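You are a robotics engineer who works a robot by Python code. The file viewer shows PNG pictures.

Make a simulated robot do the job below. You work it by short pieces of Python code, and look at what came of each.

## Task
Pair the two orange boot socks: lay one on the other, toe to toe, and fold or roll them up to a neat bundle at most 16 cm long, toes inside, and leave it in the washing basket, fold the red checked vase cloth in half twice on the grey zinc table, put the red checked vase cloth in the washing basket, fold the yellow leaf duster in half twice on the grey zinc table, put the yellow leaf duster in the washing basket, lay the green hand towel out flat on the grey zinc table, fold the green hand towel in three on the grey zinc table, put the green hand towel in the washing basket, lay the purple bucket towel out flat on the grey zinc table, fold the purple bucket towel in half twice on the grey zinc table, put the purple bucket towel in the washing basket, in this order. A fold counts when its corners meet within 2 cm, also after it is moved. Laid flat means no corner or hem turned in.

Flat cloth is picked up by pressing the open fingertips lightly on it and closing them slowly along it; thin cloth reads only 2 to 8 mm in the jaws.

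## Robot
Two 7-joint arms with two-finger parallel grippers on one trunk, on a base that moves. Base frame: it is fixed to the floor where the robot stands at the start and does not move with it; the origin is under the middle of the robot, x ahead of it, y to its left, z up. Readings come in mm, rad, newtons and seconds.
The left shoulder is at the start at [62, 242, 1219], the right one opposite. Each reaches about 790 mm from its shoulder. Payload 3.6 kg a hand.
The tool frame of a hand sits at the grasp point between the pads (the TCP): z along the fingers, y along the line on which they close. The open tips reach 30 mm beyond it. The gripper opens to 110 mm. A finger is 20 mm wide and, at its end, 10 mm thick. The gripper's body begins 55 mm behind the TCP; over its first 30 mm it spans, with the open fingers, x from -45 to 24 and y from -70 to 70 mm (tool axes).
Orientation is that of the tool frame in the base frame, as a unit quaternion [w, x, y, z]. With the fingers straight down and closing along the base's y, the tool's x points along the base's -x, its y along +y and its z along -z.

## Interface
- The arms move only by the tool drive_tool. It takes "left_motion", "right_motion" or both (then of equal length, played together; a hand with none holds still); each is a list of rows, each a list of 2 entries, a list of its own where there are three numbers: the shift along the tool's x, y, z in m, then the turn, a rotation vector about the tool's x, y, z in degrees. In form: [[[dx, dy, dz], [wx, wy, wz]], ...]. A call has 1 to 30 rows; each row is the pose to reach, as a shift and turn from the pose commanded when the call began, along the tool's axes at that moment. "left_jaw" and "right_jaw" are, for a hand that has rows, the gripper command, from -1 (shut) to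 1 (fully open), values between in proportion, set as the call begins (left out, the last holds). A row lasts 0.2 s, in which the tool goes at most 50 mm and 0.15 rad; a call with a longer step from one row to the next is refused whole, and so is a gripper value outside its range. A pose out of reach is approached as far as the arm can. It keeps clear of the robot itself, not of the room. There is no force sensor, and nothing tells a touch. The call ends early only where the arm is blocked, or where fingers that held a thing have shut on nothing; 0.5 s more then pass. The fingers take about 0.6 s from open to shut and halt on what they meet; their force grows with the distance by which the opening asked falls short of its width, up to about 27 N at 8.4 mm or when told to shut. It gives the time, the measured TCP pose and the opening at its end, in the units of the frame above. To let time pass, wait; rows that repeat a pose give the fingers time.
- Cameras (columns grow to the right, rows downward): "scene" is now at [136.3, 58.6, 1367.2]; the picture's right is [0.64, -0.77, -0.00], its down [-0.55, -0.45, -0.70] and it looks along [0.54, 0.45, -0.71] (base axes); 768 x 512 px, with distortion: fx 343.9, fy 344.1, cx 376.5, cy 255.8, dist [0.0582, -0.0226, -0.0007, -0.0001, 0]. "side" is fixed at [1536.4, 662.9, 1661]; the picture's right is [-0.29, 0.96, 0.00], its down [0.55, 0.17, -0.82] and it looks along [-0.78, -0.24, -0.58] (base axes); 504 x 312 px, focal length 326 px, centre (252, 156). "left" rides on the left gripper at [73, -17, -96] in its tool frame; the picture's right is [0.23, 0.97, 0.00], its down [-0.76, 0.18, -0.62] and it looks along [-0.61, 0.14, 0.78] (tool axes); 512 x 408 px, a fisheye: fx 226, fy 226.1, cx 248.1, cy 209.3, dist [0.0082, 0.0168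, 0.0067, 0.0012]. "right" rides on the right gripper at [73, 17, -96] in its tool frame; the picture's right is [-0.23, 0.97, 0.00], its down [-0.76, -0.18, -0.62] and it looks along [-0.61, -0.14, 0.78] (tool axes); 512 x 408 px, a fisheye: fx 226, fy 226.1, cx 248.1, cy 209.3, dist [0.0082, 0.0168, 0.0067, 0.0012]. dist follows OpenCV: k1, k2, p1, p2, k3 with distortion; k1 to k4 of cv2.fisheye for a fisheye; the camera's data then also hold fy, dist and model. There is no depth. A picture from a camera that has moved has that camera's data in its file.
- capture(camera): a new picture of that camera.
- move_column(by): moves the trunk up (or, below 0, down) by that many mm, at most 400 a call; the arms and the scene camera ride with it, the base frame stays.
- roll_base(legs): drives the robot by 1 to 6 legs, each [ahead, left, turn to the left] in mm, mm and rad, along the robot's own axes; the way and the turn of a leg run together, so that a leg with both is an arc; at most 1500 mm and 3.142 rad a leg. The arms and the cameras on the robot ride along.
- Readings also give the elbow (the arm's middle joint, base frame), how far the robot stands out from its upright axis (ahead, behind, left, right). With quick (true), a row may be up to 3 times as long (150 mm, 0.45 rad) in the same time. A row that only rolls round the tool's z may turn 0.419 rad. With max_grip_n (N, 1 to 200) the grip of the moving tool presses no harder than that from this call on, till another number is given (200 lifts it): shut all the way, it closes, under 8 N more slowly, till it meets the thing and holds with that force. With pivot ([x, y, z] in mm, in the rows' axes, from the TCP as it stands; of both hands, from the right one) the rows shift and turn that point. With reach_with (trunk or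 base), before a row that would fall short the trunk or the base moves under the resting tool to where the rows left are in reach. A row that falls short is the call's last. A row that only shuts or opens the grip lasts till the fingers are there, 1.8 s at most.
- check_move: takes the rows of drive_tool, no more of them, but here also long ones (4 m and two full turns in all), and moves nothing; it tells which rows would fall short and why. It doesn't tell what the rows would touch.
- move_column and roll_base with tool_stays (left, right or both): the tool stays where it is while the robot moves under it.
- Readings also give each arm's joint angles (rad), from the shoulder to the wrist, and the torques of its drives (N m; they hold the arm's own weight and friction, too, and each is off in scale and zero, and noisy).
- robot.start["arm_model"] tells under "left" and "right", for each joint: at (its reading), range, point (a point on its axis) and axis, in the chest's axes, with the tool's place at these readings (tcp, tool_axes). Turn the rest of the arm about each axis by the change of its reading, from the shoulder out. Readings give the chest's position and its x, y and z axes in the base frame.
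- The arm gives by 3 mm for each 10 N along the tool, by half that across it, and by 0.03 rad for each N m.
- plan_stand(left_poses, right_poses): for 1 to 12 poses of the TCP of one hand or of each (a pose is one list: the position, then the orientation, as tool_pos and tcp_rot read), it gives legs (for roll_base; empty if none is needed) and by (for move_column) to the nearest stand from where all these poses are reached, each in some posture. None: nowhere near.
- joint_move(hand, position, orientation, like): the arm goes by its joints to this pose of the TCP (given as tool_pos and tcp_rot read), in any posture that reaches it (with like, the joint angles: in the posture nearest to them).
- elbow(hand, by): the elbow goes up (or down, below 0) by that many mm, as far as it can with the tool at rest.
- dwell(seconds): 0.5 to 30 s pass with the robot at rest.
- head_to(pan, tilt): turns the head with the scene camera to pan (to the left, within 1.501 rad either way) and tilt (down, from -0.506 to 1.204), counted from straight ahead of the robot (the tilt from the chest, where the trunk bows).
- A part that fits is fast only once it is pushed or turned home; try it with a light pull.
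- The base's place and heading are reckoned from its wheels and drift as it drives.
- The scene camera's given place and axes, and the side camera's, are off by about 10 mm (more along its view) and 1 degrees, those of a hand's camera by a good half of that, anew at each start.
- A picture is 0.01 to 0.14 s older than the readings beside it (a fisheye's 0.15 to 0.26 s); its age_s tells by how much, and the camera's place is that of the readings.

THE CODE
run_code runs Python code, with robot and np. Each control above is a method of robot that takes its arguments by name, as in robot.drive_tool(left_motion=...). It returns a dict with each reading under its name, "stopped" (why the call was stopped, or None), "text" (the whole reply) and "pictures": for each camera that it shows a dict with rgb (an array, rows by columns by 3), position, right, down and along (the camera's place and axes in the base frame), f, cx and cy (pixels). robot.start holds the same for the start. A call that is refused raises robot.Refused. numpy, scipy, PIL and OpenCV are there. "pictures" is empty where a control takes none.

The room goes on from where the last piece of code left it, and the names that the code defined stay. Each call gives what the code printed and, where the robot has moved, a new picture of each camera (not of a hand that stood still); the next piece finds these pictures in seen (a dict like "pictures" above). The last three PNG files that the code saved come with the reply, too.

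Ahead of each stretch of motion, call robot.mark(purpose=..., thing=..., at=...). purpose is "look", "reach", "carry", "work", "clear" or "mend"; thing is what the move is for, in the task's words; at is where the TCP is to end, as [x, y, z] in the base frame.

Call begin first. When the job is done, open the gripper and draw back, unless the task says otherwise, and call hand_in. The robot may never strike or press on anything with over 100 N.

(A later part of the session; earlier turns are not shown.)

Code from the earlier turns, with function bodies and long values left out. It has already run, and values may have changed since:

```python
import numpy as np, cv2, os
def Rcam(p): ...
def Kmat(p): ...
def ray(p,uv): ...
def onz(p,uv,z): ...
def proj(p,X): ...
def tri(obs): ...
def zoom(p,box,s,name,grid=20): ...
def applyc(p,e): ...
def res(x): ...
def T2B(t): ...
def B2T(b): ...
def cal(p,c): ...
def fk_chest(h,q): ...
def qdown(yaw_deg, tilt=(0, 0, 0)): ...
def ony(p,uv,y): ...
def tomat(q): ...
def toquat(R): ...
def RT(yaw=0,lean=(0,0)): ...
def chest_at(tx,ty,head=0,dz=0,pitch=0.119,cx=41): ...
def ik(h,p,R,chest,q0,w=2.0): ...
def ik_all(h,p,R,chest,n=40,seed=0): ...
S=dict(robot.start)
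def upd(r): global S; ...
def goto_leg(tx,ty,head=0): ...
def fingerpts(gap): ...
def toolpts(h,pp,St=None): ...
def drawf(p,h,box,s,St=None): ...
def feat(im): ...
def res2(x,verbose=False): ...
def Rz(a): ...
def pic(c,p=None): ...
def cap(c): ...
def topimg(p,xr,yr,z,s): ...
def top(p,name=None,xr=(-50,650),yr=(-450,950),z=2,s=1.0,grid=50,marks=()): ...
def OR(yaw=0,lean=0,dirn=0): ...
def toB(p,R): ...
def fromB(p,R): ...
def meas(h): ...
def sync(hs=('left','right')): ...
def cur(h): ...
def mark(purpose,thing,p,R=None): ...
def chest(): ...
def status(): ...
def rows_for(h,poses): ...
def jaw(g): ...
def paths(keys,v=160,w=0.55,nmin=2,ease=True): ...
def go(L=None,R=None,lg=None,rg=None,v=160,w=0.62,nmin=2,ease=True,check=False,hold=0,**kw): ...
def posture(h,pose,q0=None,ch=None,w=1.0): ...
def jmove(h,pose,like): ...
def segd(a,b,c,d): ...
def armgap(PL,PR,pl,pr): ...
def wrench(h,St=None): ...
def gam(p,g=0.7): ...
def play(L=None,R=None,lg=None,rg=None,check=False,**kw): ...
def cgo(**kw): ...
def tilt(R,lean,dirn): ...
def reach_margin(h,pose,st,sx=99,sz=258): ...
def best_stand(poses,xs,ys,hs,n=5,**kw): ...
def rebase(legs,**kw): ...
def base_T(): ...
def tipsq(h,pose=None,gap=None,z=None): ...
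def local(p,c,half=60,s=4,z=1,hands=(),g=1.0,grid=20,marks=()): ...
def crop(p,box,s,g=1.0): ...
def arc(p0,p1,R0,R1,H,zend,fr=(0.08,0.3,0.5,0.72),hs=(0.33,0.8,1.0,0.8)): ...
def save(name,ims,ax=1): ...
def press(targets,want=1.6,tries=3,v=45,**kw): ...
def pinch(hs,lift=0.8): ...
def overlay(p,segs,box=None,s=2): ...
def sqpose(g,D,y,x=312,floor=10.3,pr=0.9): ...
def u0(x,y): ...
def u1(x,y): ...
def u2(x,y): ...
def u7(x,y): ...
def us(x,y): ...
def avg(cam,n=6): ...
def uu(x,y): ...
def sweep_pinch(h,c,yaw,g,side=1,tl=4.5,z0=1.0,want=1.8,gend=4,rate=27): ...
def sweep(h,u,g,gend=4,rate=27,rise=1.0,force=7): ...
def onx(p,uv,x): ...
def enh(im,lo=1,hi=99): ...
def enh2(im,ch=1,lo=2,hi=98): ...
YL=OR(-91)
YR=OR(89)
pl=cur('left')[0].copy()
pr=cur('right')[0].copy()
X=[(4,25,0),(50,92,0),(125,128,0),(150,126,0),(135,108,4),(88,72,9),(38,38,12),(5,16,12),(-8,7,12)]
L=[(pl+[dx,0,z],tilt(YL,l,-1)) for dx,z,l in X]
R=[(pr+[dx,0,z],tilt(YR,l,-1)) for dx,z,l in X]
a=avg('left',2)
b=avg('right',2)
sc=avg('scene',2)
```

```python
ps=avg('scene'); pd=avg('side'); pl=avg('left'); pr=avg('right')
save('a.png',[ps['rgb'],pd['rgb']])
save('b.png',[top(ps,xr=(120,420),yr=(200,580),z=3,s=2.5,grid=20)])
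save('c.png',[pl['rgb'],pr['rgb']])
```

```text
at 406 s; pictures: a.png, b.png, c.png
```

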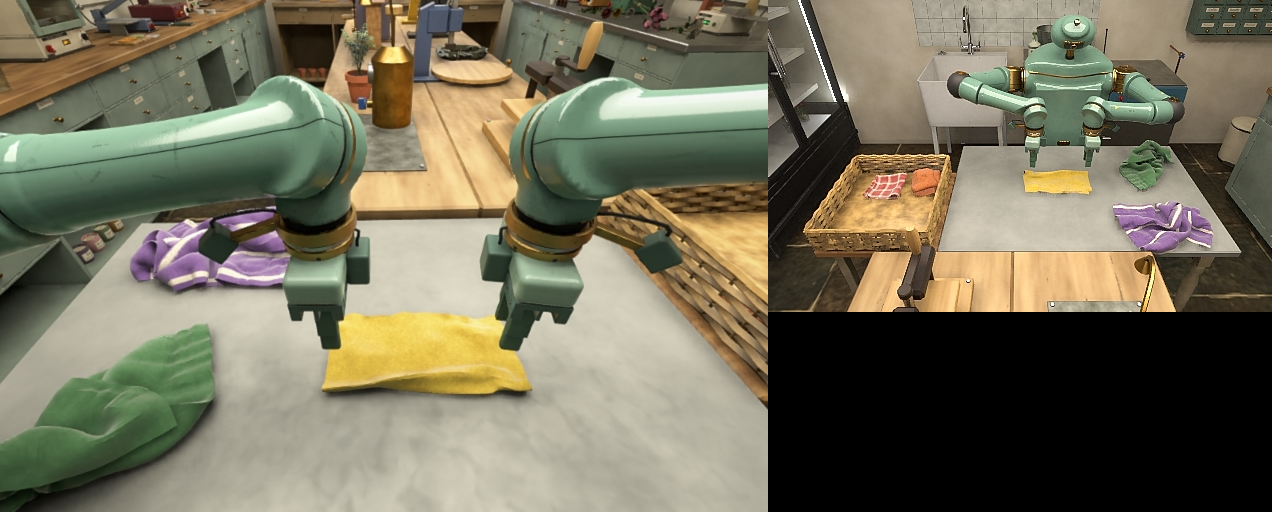

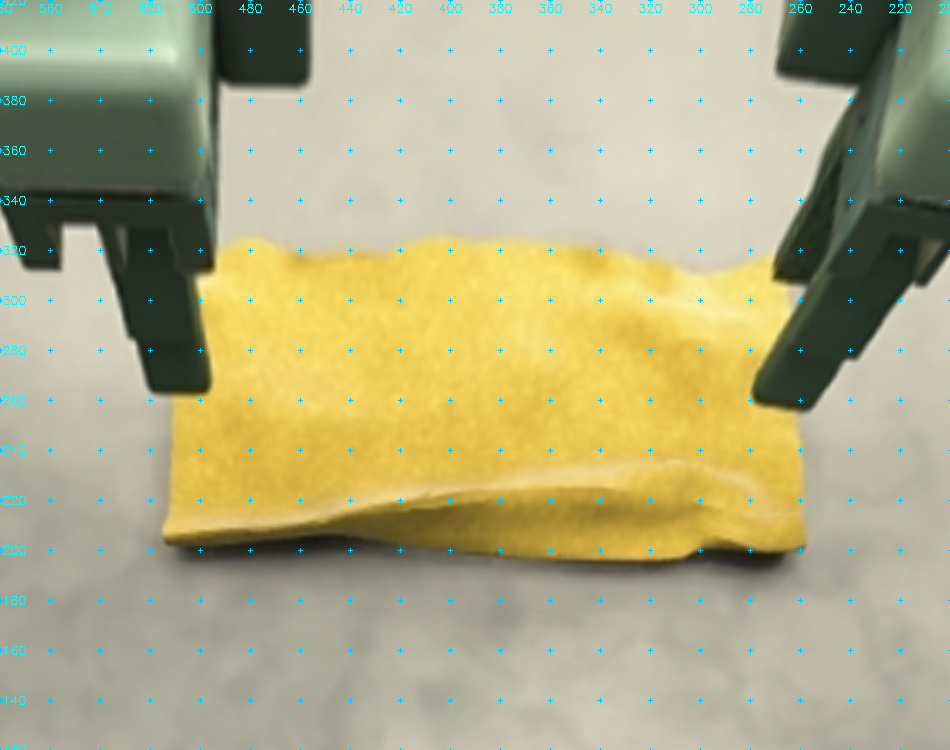

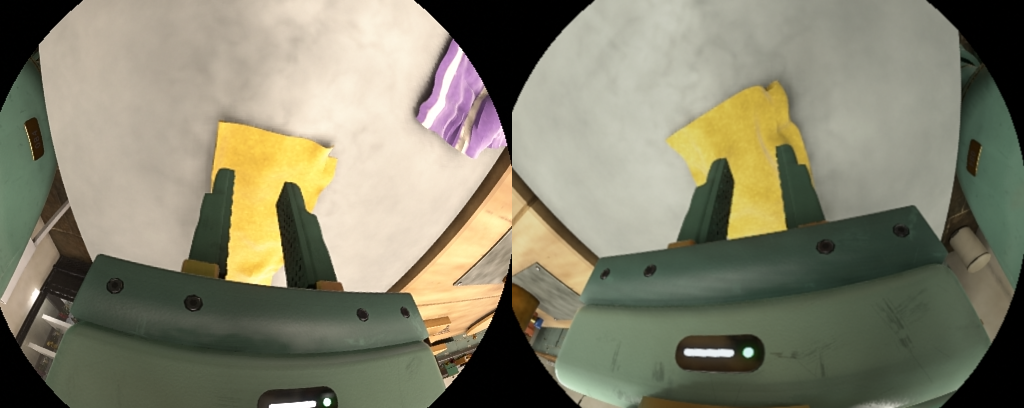

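```python
import linecache,re
keys=sorted([k for k in linecache.cache if re.match(r'code\d+$',k)],key=lambda k:int(k[4:]))
save('a.png',[crop(enh(pr) if False else pr,(140,60,330,250),5)])
save('b.png',[crop(ps,(310,295,545,410),5)])
save('c.png',[top(pr,xr=(170,350),yr=(240,420),z=3,s=4,grid=20),top(pl,xr=(170,350),yr=(360,540),z=3,s=4,grid=20)])
print(ps['position'],pr['position'],pl['position'])
print({k:v for k,v in S.items() if 'stands' in k})
```

```text
[-13.63954073 448.93351488 403.95004454] [204.89148227 235.49122479 204.34684338] [215.79956758 572.63508579 198.01947555]
{'stands out': [520.0, 300.0, 390.0, 480.0]}
at 406 s; pictures: a.png, b.png, c.png
```

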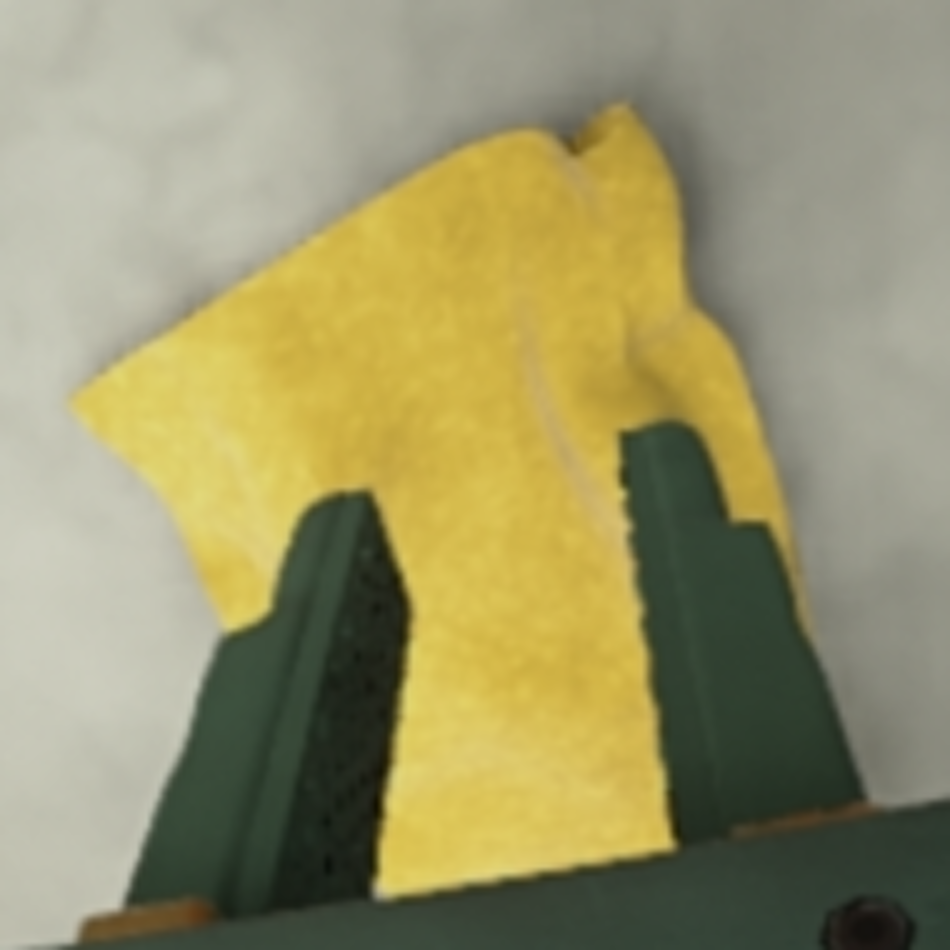

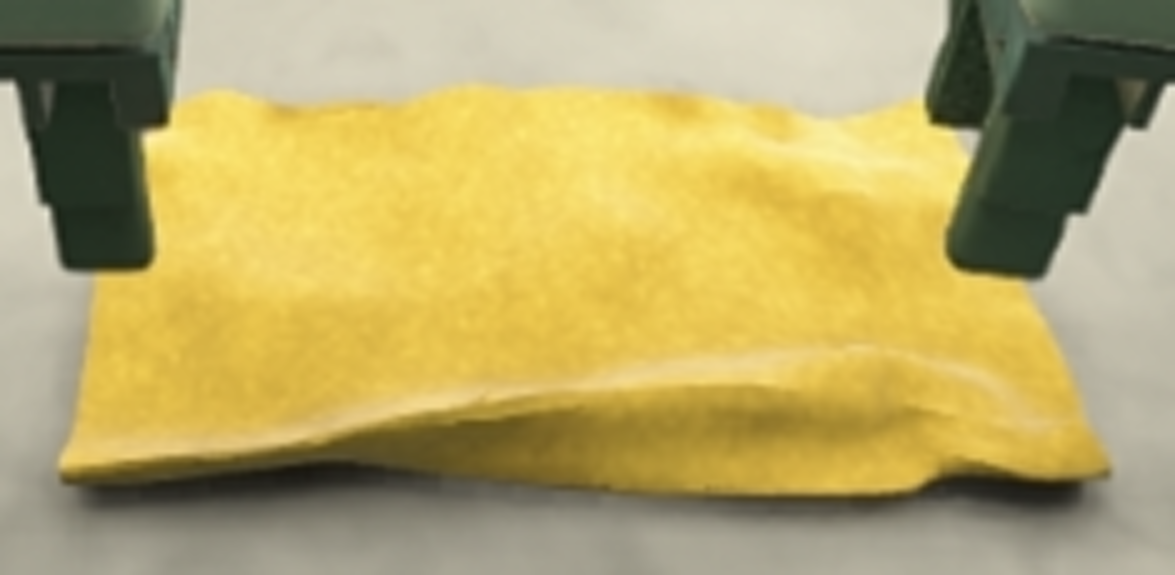

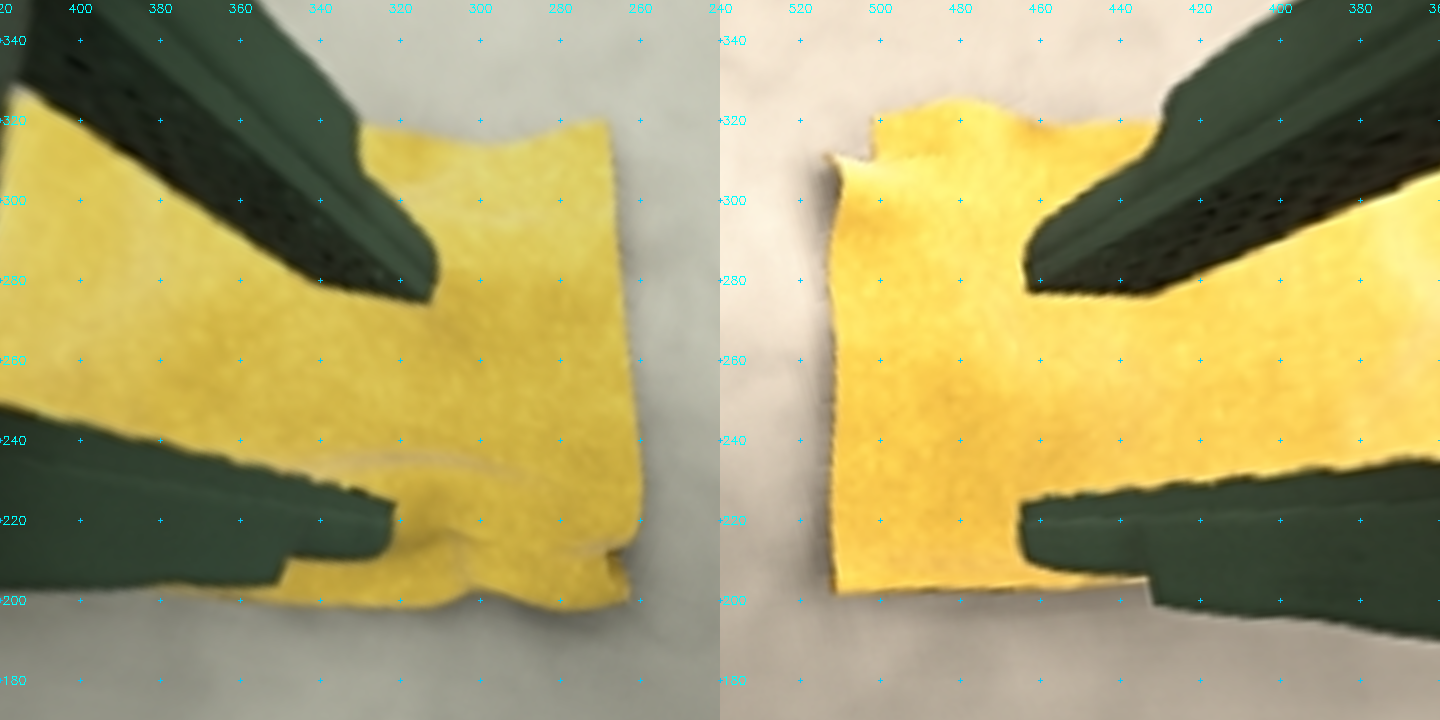

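```python
Y2=OR(0.5)
mark('work','yellow leaf duster',[221,362,2],Y2)
cgo(L=[([222,545,105],OR(-92)),([215,600,130],OR(-92)),([215,610,130],OR(-92))],R=[([230,325,75],OR(40)),([224,358,52],OR(3)),([222,362,30],Y2)],rg=8,v=[200,200,110],w=0.7)
press({'right':([220,362],1.0,Y2)},want=1.5,tries=2)
play(R=[cur('right')]*3,rg=108,max_grip_n=200)
b0=cap('right')
mark('reach','yellow leaf duster',[252,391,2],Y2)
p0=cur('right')[0]
cgo(R=[(p0+[2,2,18],Y2),([246,386,34],Y2)],v=[70,100])
b=avg('right',2); sc=avg('scene',2); status()
save('a.png',[top(b,xr=(160,380),yr=(235,540),z=3,s=3,grid=20)])
save('b.png',[crop(sc,(310,295,545,410),5)])
```

```text
z {'right': 1.0} give {'right': 3.3}
z {'right': 2.8} give {'right': 1.6}
left tip [215.3 609.4 128.7] err [ 0.3 -0.6 -1.3] rot [-0.4 -0.2 -0.4] gap 30.2 q [ 1.92  0.74 -1.42  2.05  2.51 -2.14  0.47] tau [11.7  0.4  4.4 -1.1 -0.   0.   0.1] el [121. 881. 297.]
right tip [245.6 386.4  33.5] err [-0.4  0.4 -0.5] rot [ 0.1 -0.1 -0.1] gap 107.6 q [ 2.22  0.3  -2.12  1.82  2.28 -1.29  1.67] tau [13.7  1.   6.6 -2.3 -0.2  0.1  0. ] el [152. 140. 376.]
at 413 s; pictures: scene, right, left, side, a.png, b.png
```

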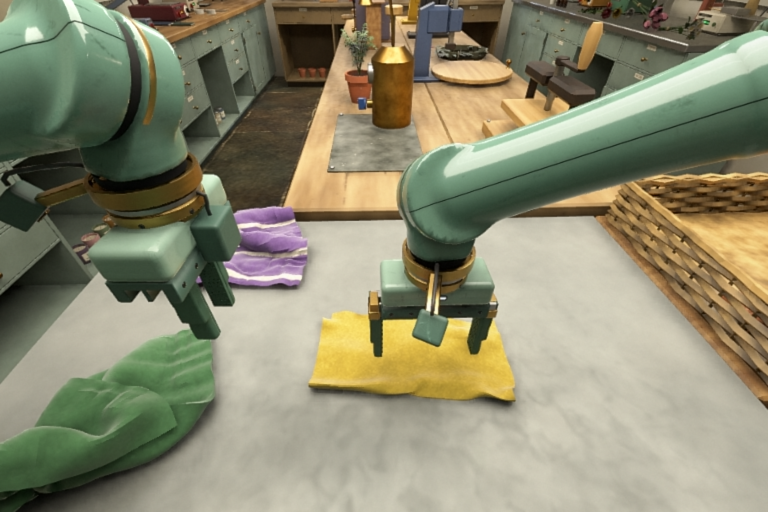

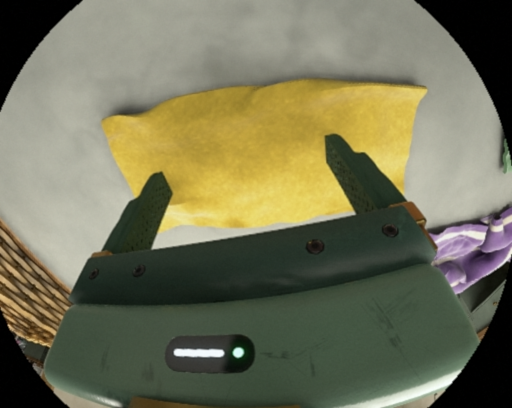

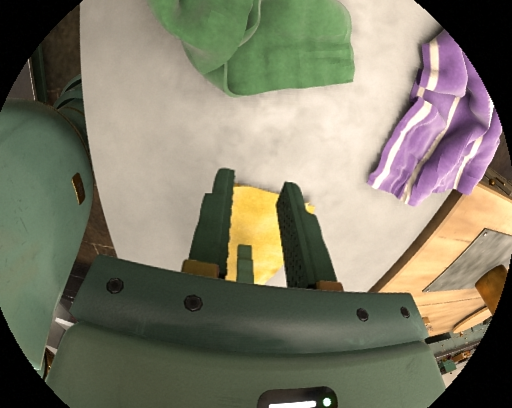

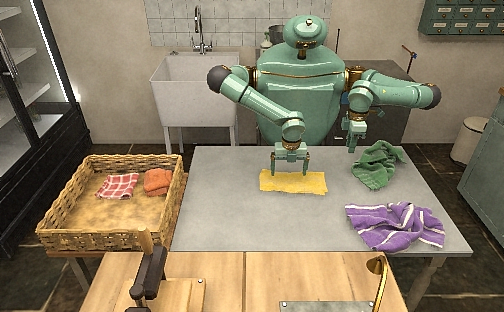

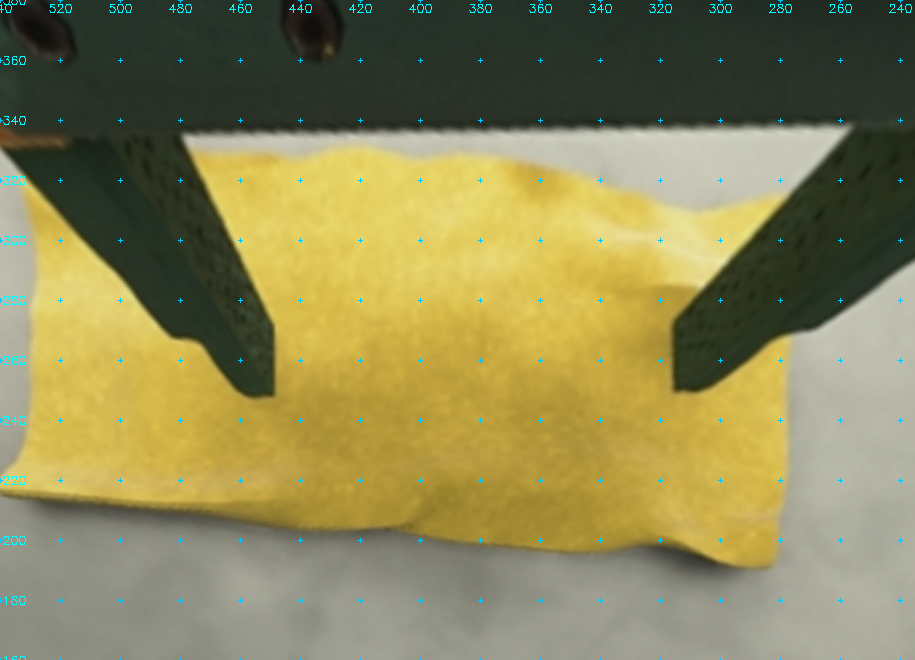

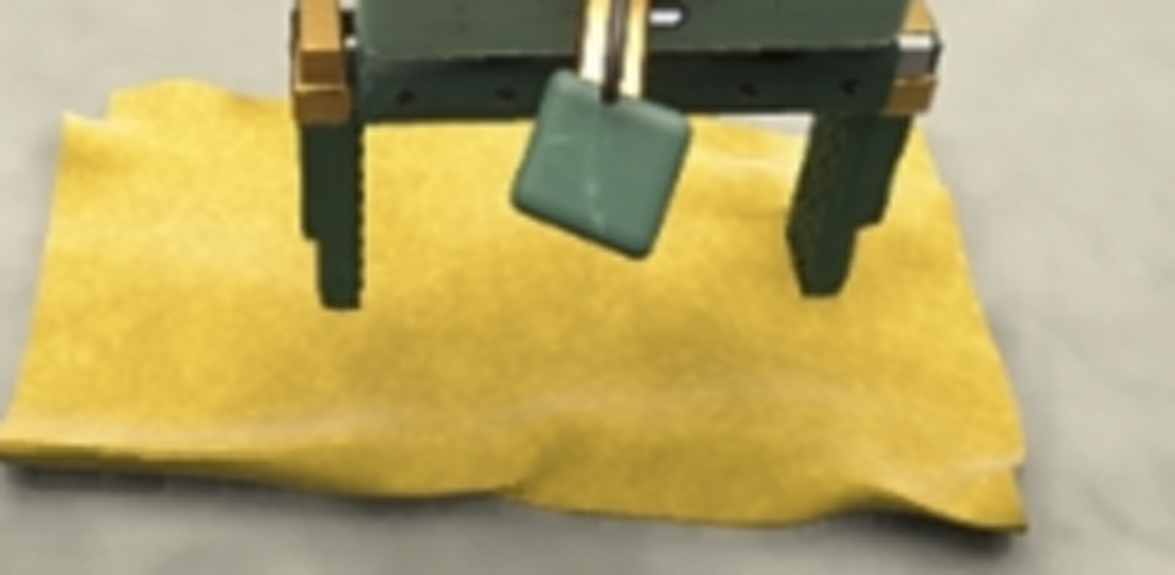

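```python
a=avg('left',2)
save('a.png',[top(sc,xr=(160,380),yr=(250,570),z=3,s=3.5,grid=20)])
save('b.png',[top(b,xr=(160,380),yr=(250,570),z=3,s=3.5,grid=20)])
```

```text
at 413 s; pictures: a.png, b.png
```

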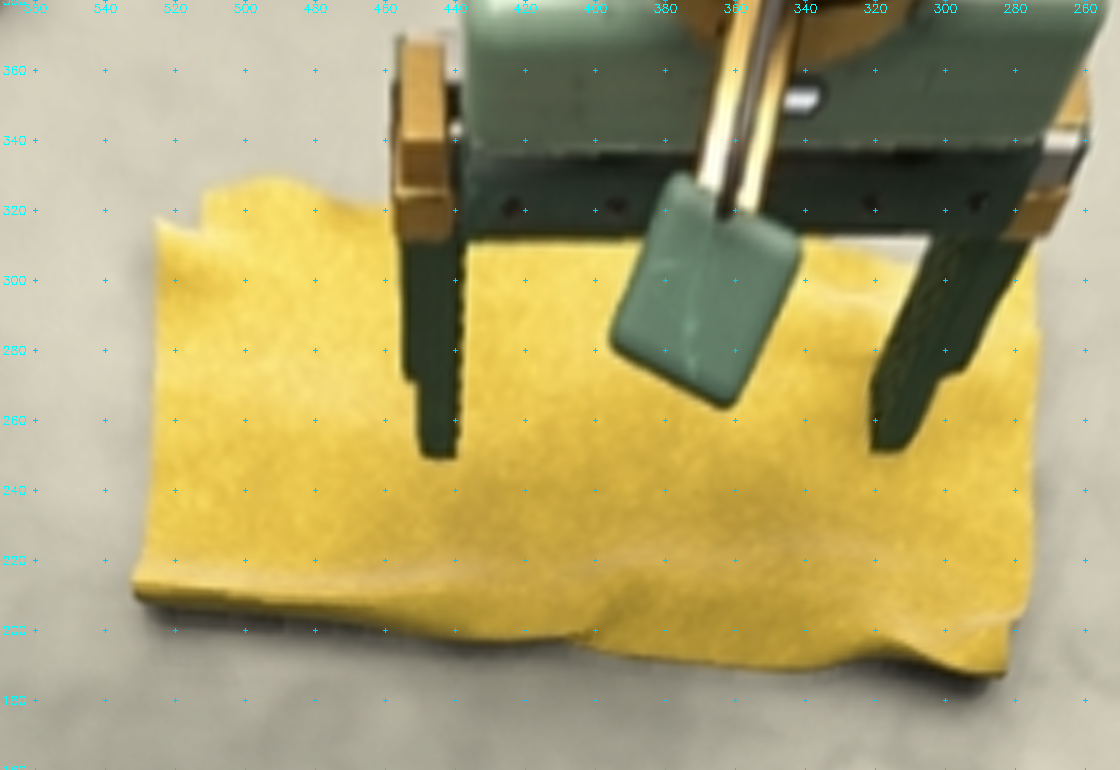

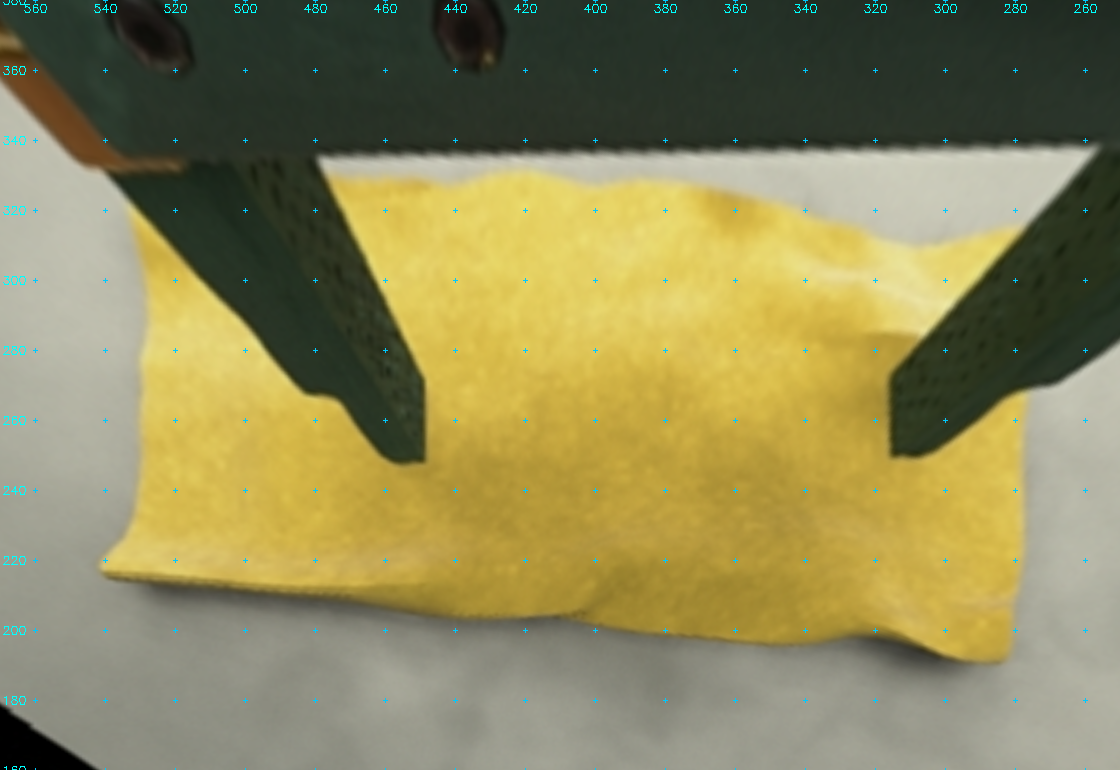

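```python
Y2=OR(-3)
mark('reach','yellow leaf duster',[256,406,2],Y2)
cgo(R=[([254,403,27],Y2),([256,406,18],Y2)],rg=58,v=[60,50],max_grip_n=200)
press({'right':([256,406],0.4,Y2)},want=2.8)
b0=cap('right')
pinch(['right'])
b=cap('right'); a=cap('left'); sc=cap('scene'); status()
save('a.png',[top(b0,xr=(160,380),yr=(250,560),z=3,s=2.5,grid=20),top(b,xr=(160,380),yr=(250,560),z=3,s=2.5,grid=20)])
save('b.png',[crop(sc,(290,280,550,430),4)])
```

```text
z {'right': 0.4} give {'right': 4.3}
gaps {'right': 9.4} {'right': 3.4}
left tip [214.9 609.6 128.9] err [-0.1 -0.4 -1.1] rot [-0.4 -0.3 -0.4] gap 30.2 q [ 1.92  0.74 -1.42  2.05  2.51 -2.14  0.47] tau [11.4  0.2  4.2 -1.  -0.   0.1  0.1] el [121. 881. 297.]
right tip [256.1 407.1   4.8] err [0.1 1.1 3.6] rot [ 0.1 -0.4  0.4] gap 3.4 q [ 2.15  0.21 -2.13  1.73  2.23 -1.25  1.71] tau [11.3  0.9  4.1 -1.3 -0.1 -0.1  0. ] el [163. 165. 357.]
at 421 s; pictures: scene, right, side, a.png, b.png
```

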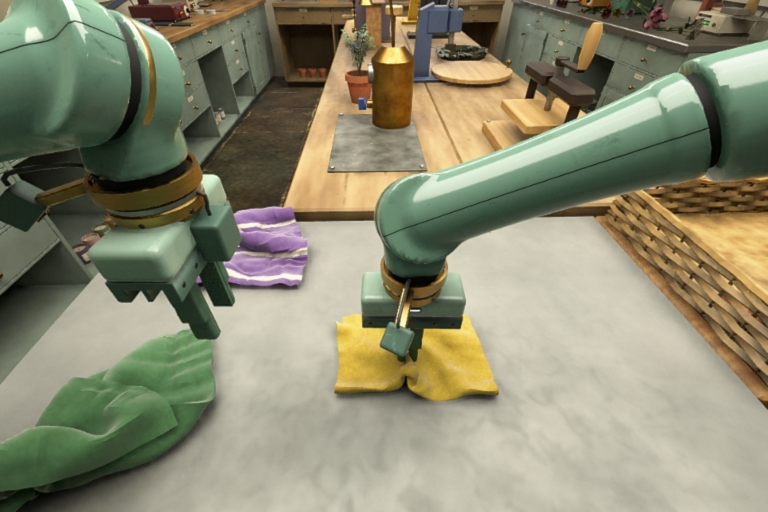

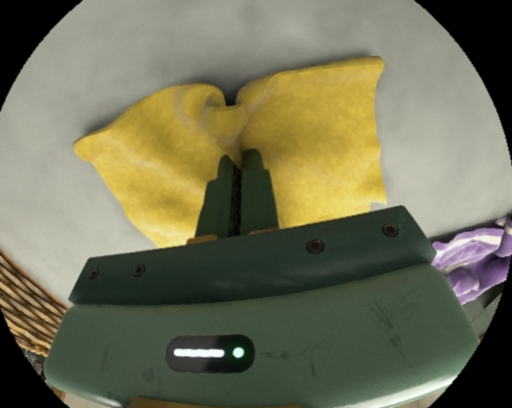

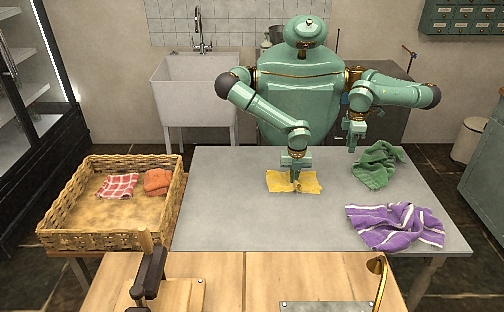

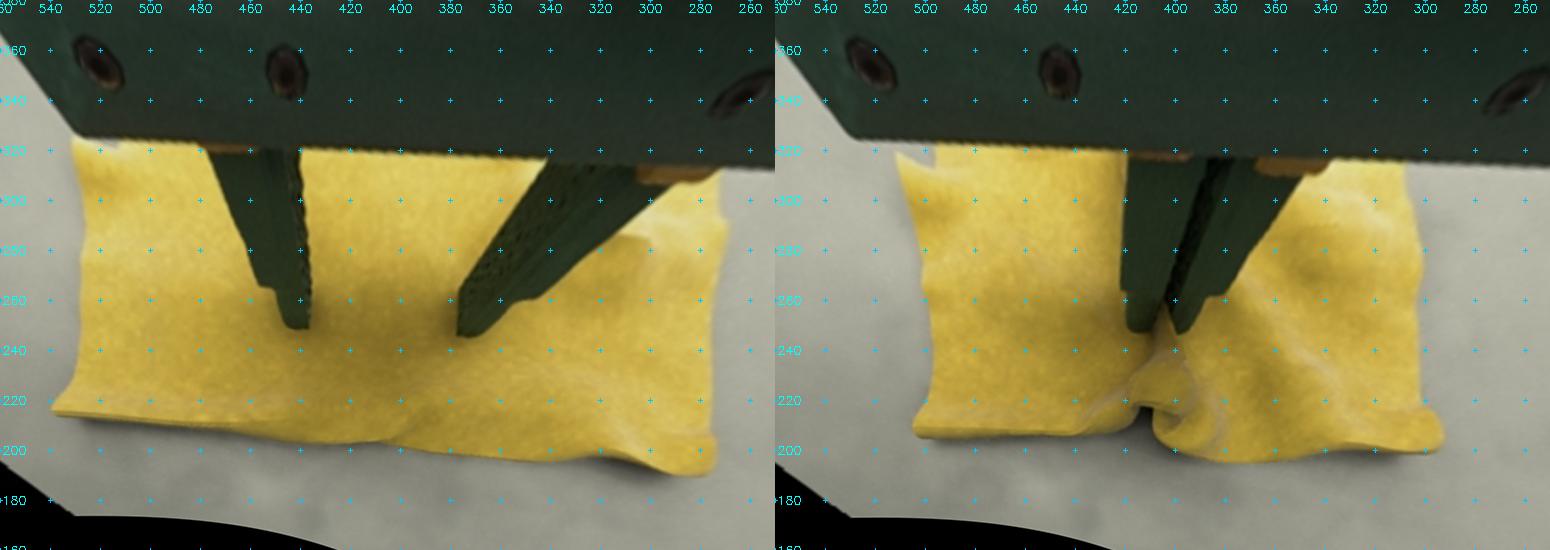

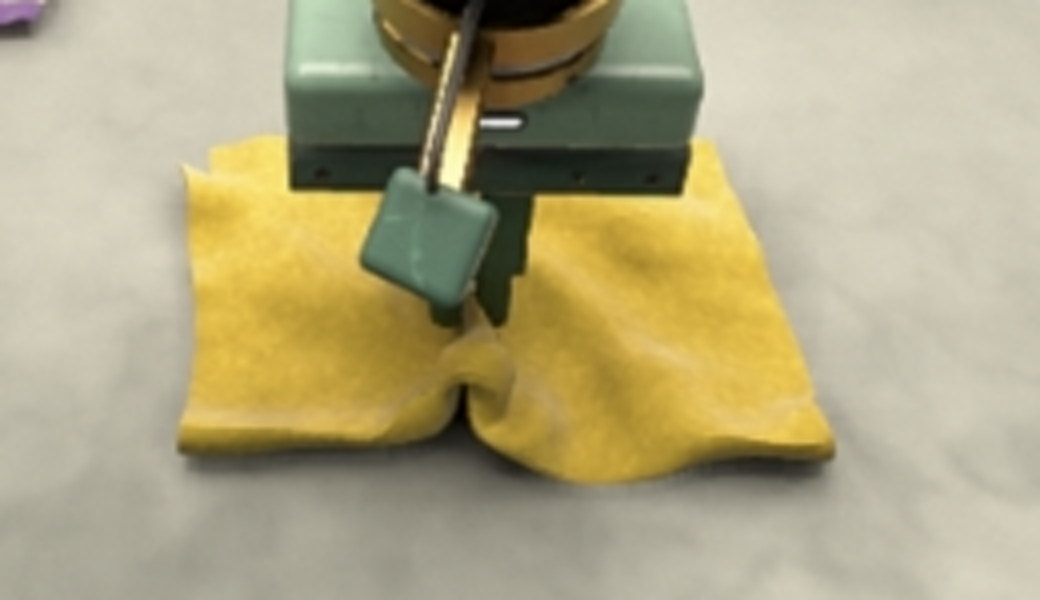

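```python
mark('work','yellow leaf duster',[246,200,8],Y2)
cgo(R=[(np.array([256,406,28]),Y2),(np.array([255,405,90]),Y2),(np.array([253,396,128]),Y2),(np.array([252,380,128]),Y2)],v=[60,110,110,90])
a=cap('left'); b=cap('right'); sc=cap('scene'); sd=avg('side',4); status()
save('a.png',[crop(sc,(340,200,550,430),4)])
save('b.png',[crop(sd,(255,135,335,205),10),crop(b,(140,30,340,230),3.5)])
```

```text
left tip [215.3 609.5 128.6] err [ 0.3 -0.5 -1.4] rot [-0.4 -0.2 -0.4] gap 30.2 q [ 1.92  0.74 -1.42  2.05  2.51 -2.14  0.47] tau [11.9 -0.1  4.4 -0.9 -0.   0.1  0.1] el [121. 881. 297.]
right tip [251.9 380.7 127.7] err [-0.1  0.7 -0.3] rot [ 0.2 -0.   0.4] gap 3.4 q [ 2.39  0.33 -2.04  1.76  2.54 -1.5   1.68] tau [13.   0.3  6.4 -3.7 -0.2  0.  -0. ] el [125. 129. 421.]
at 424 s; pictures: scene, right, side, a.png, b.png
```

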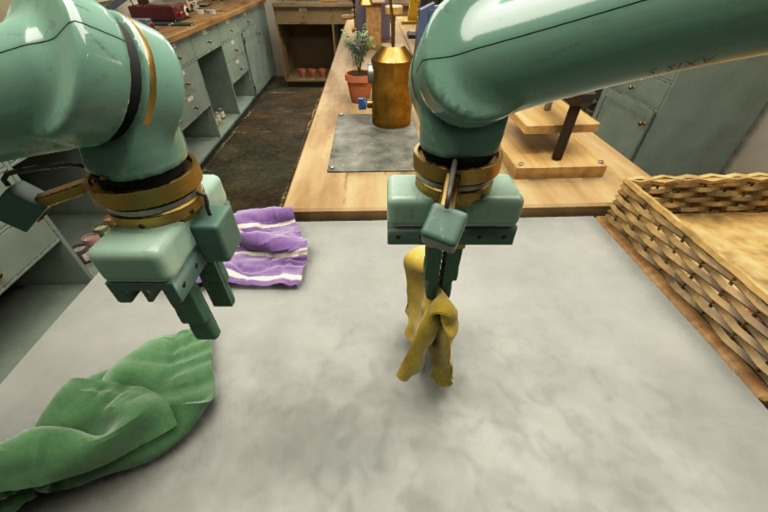

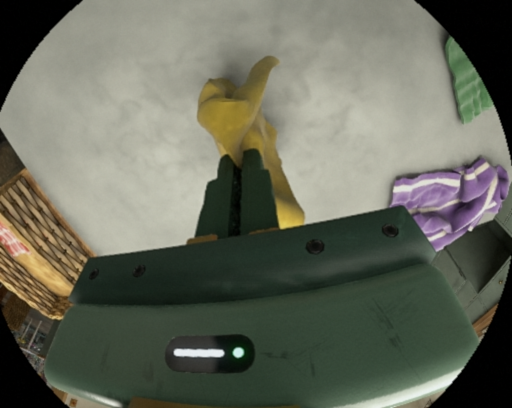

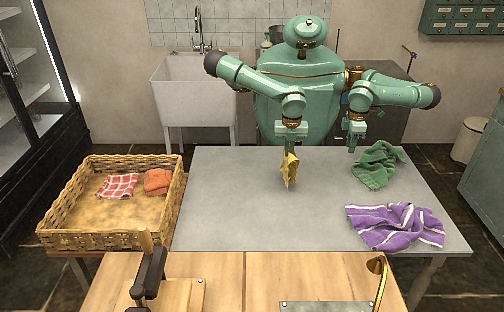

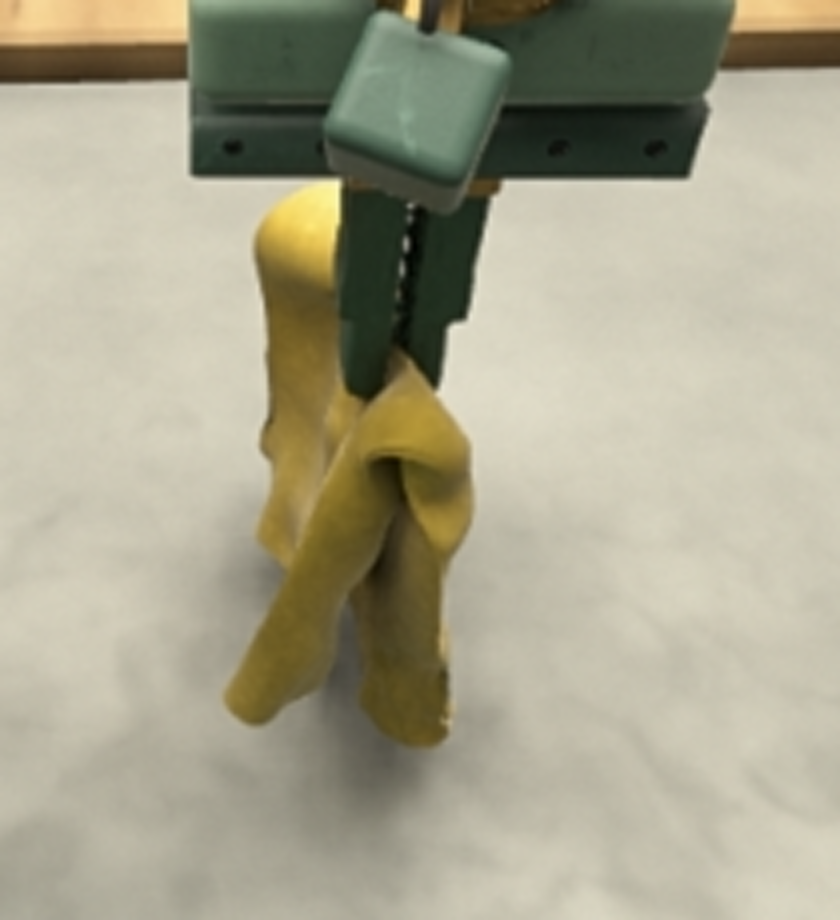

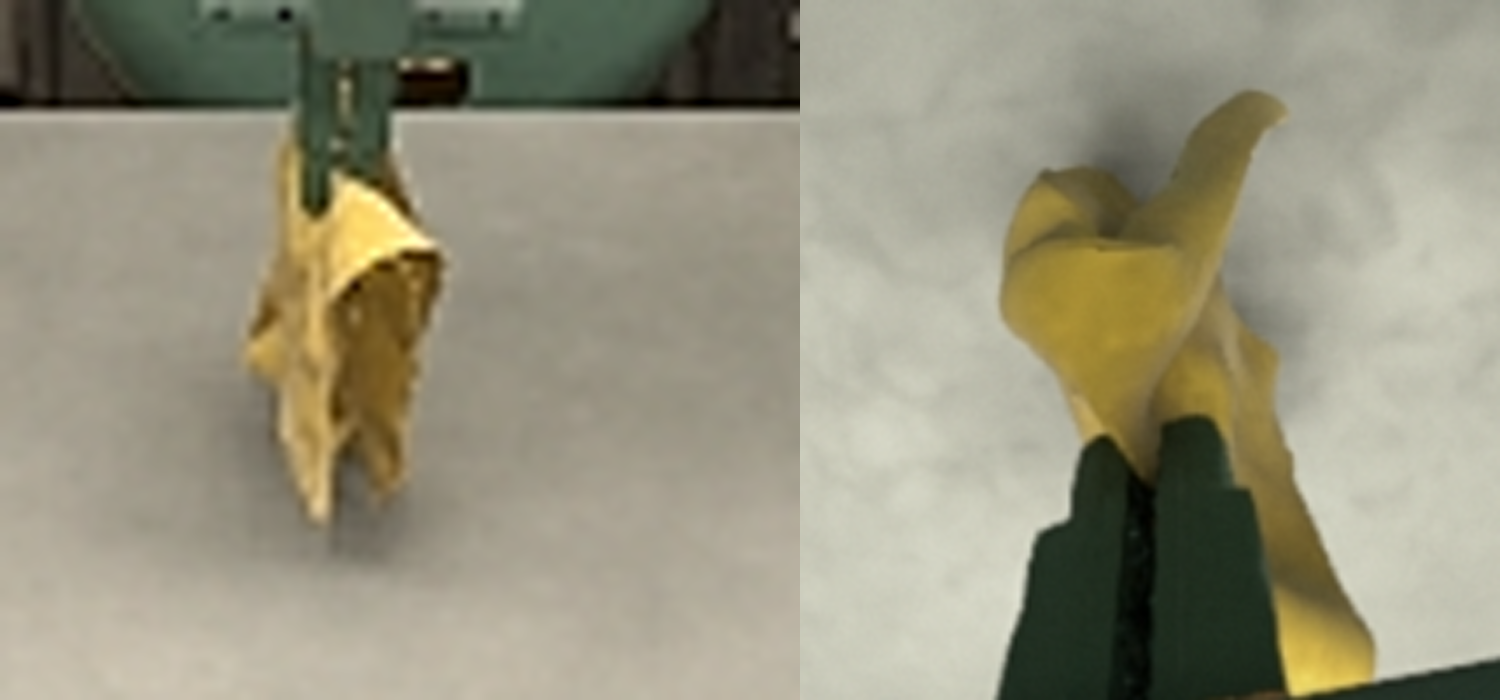

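```python
X=[(-37,110,5),(-90,78,10),(-140,42,14),(-170,18,16),(-185,8,18)]
R=[(np.array([252+dy*0.052,380+dy,z]),tilt(Y2,l,87)) for dy,z,l in X]
cgo(R=R,v=[100,110,110,90,60])
b0=avg('right',2); sc=avg('scene',2); sd=avg('side',4); status()
save('a.png',[top(b0,xr=(150,350),yr=(150,350),z=4,s=4,grid=20),top(sc,xr=(150,350),yr=(150,350),z=4,s=4,grid=20)])
save('b.png',[crop(b0,(170,20,420,240),4),crop(sc,(470,260,690,420),4)])
save('c.png',[crop(sd,(215,155,295,215),10)])
```

```text
left tip [215.  609.6 128.7] err [-0.  -0.4 -1.3] rot [-0.4 -0.3 -0.4] gap 30.2 q [ 1.92  0.74 -1.42  2.05  2.51 -2.14  0.47] tau [12.  -0.1  4.2 -1.  -0.   0.   0. ] el [121. 880. 297.]
right tip [242.8 195.3   8.3] err [0.4 0.3 0.3] rot [ 0.1 -0.1  0.2] gap 3.4 q [ 2.11  1.09 -2.11  1.97  2.18 -1.24  1.13] tau [ 9.1 -2.6  6.6 -1.1 -0.2 -0.  -0.1] el [ 29. -57. 298.]
at 428 s; pictures: scene, right, side, a.png, b.png, c.png
```

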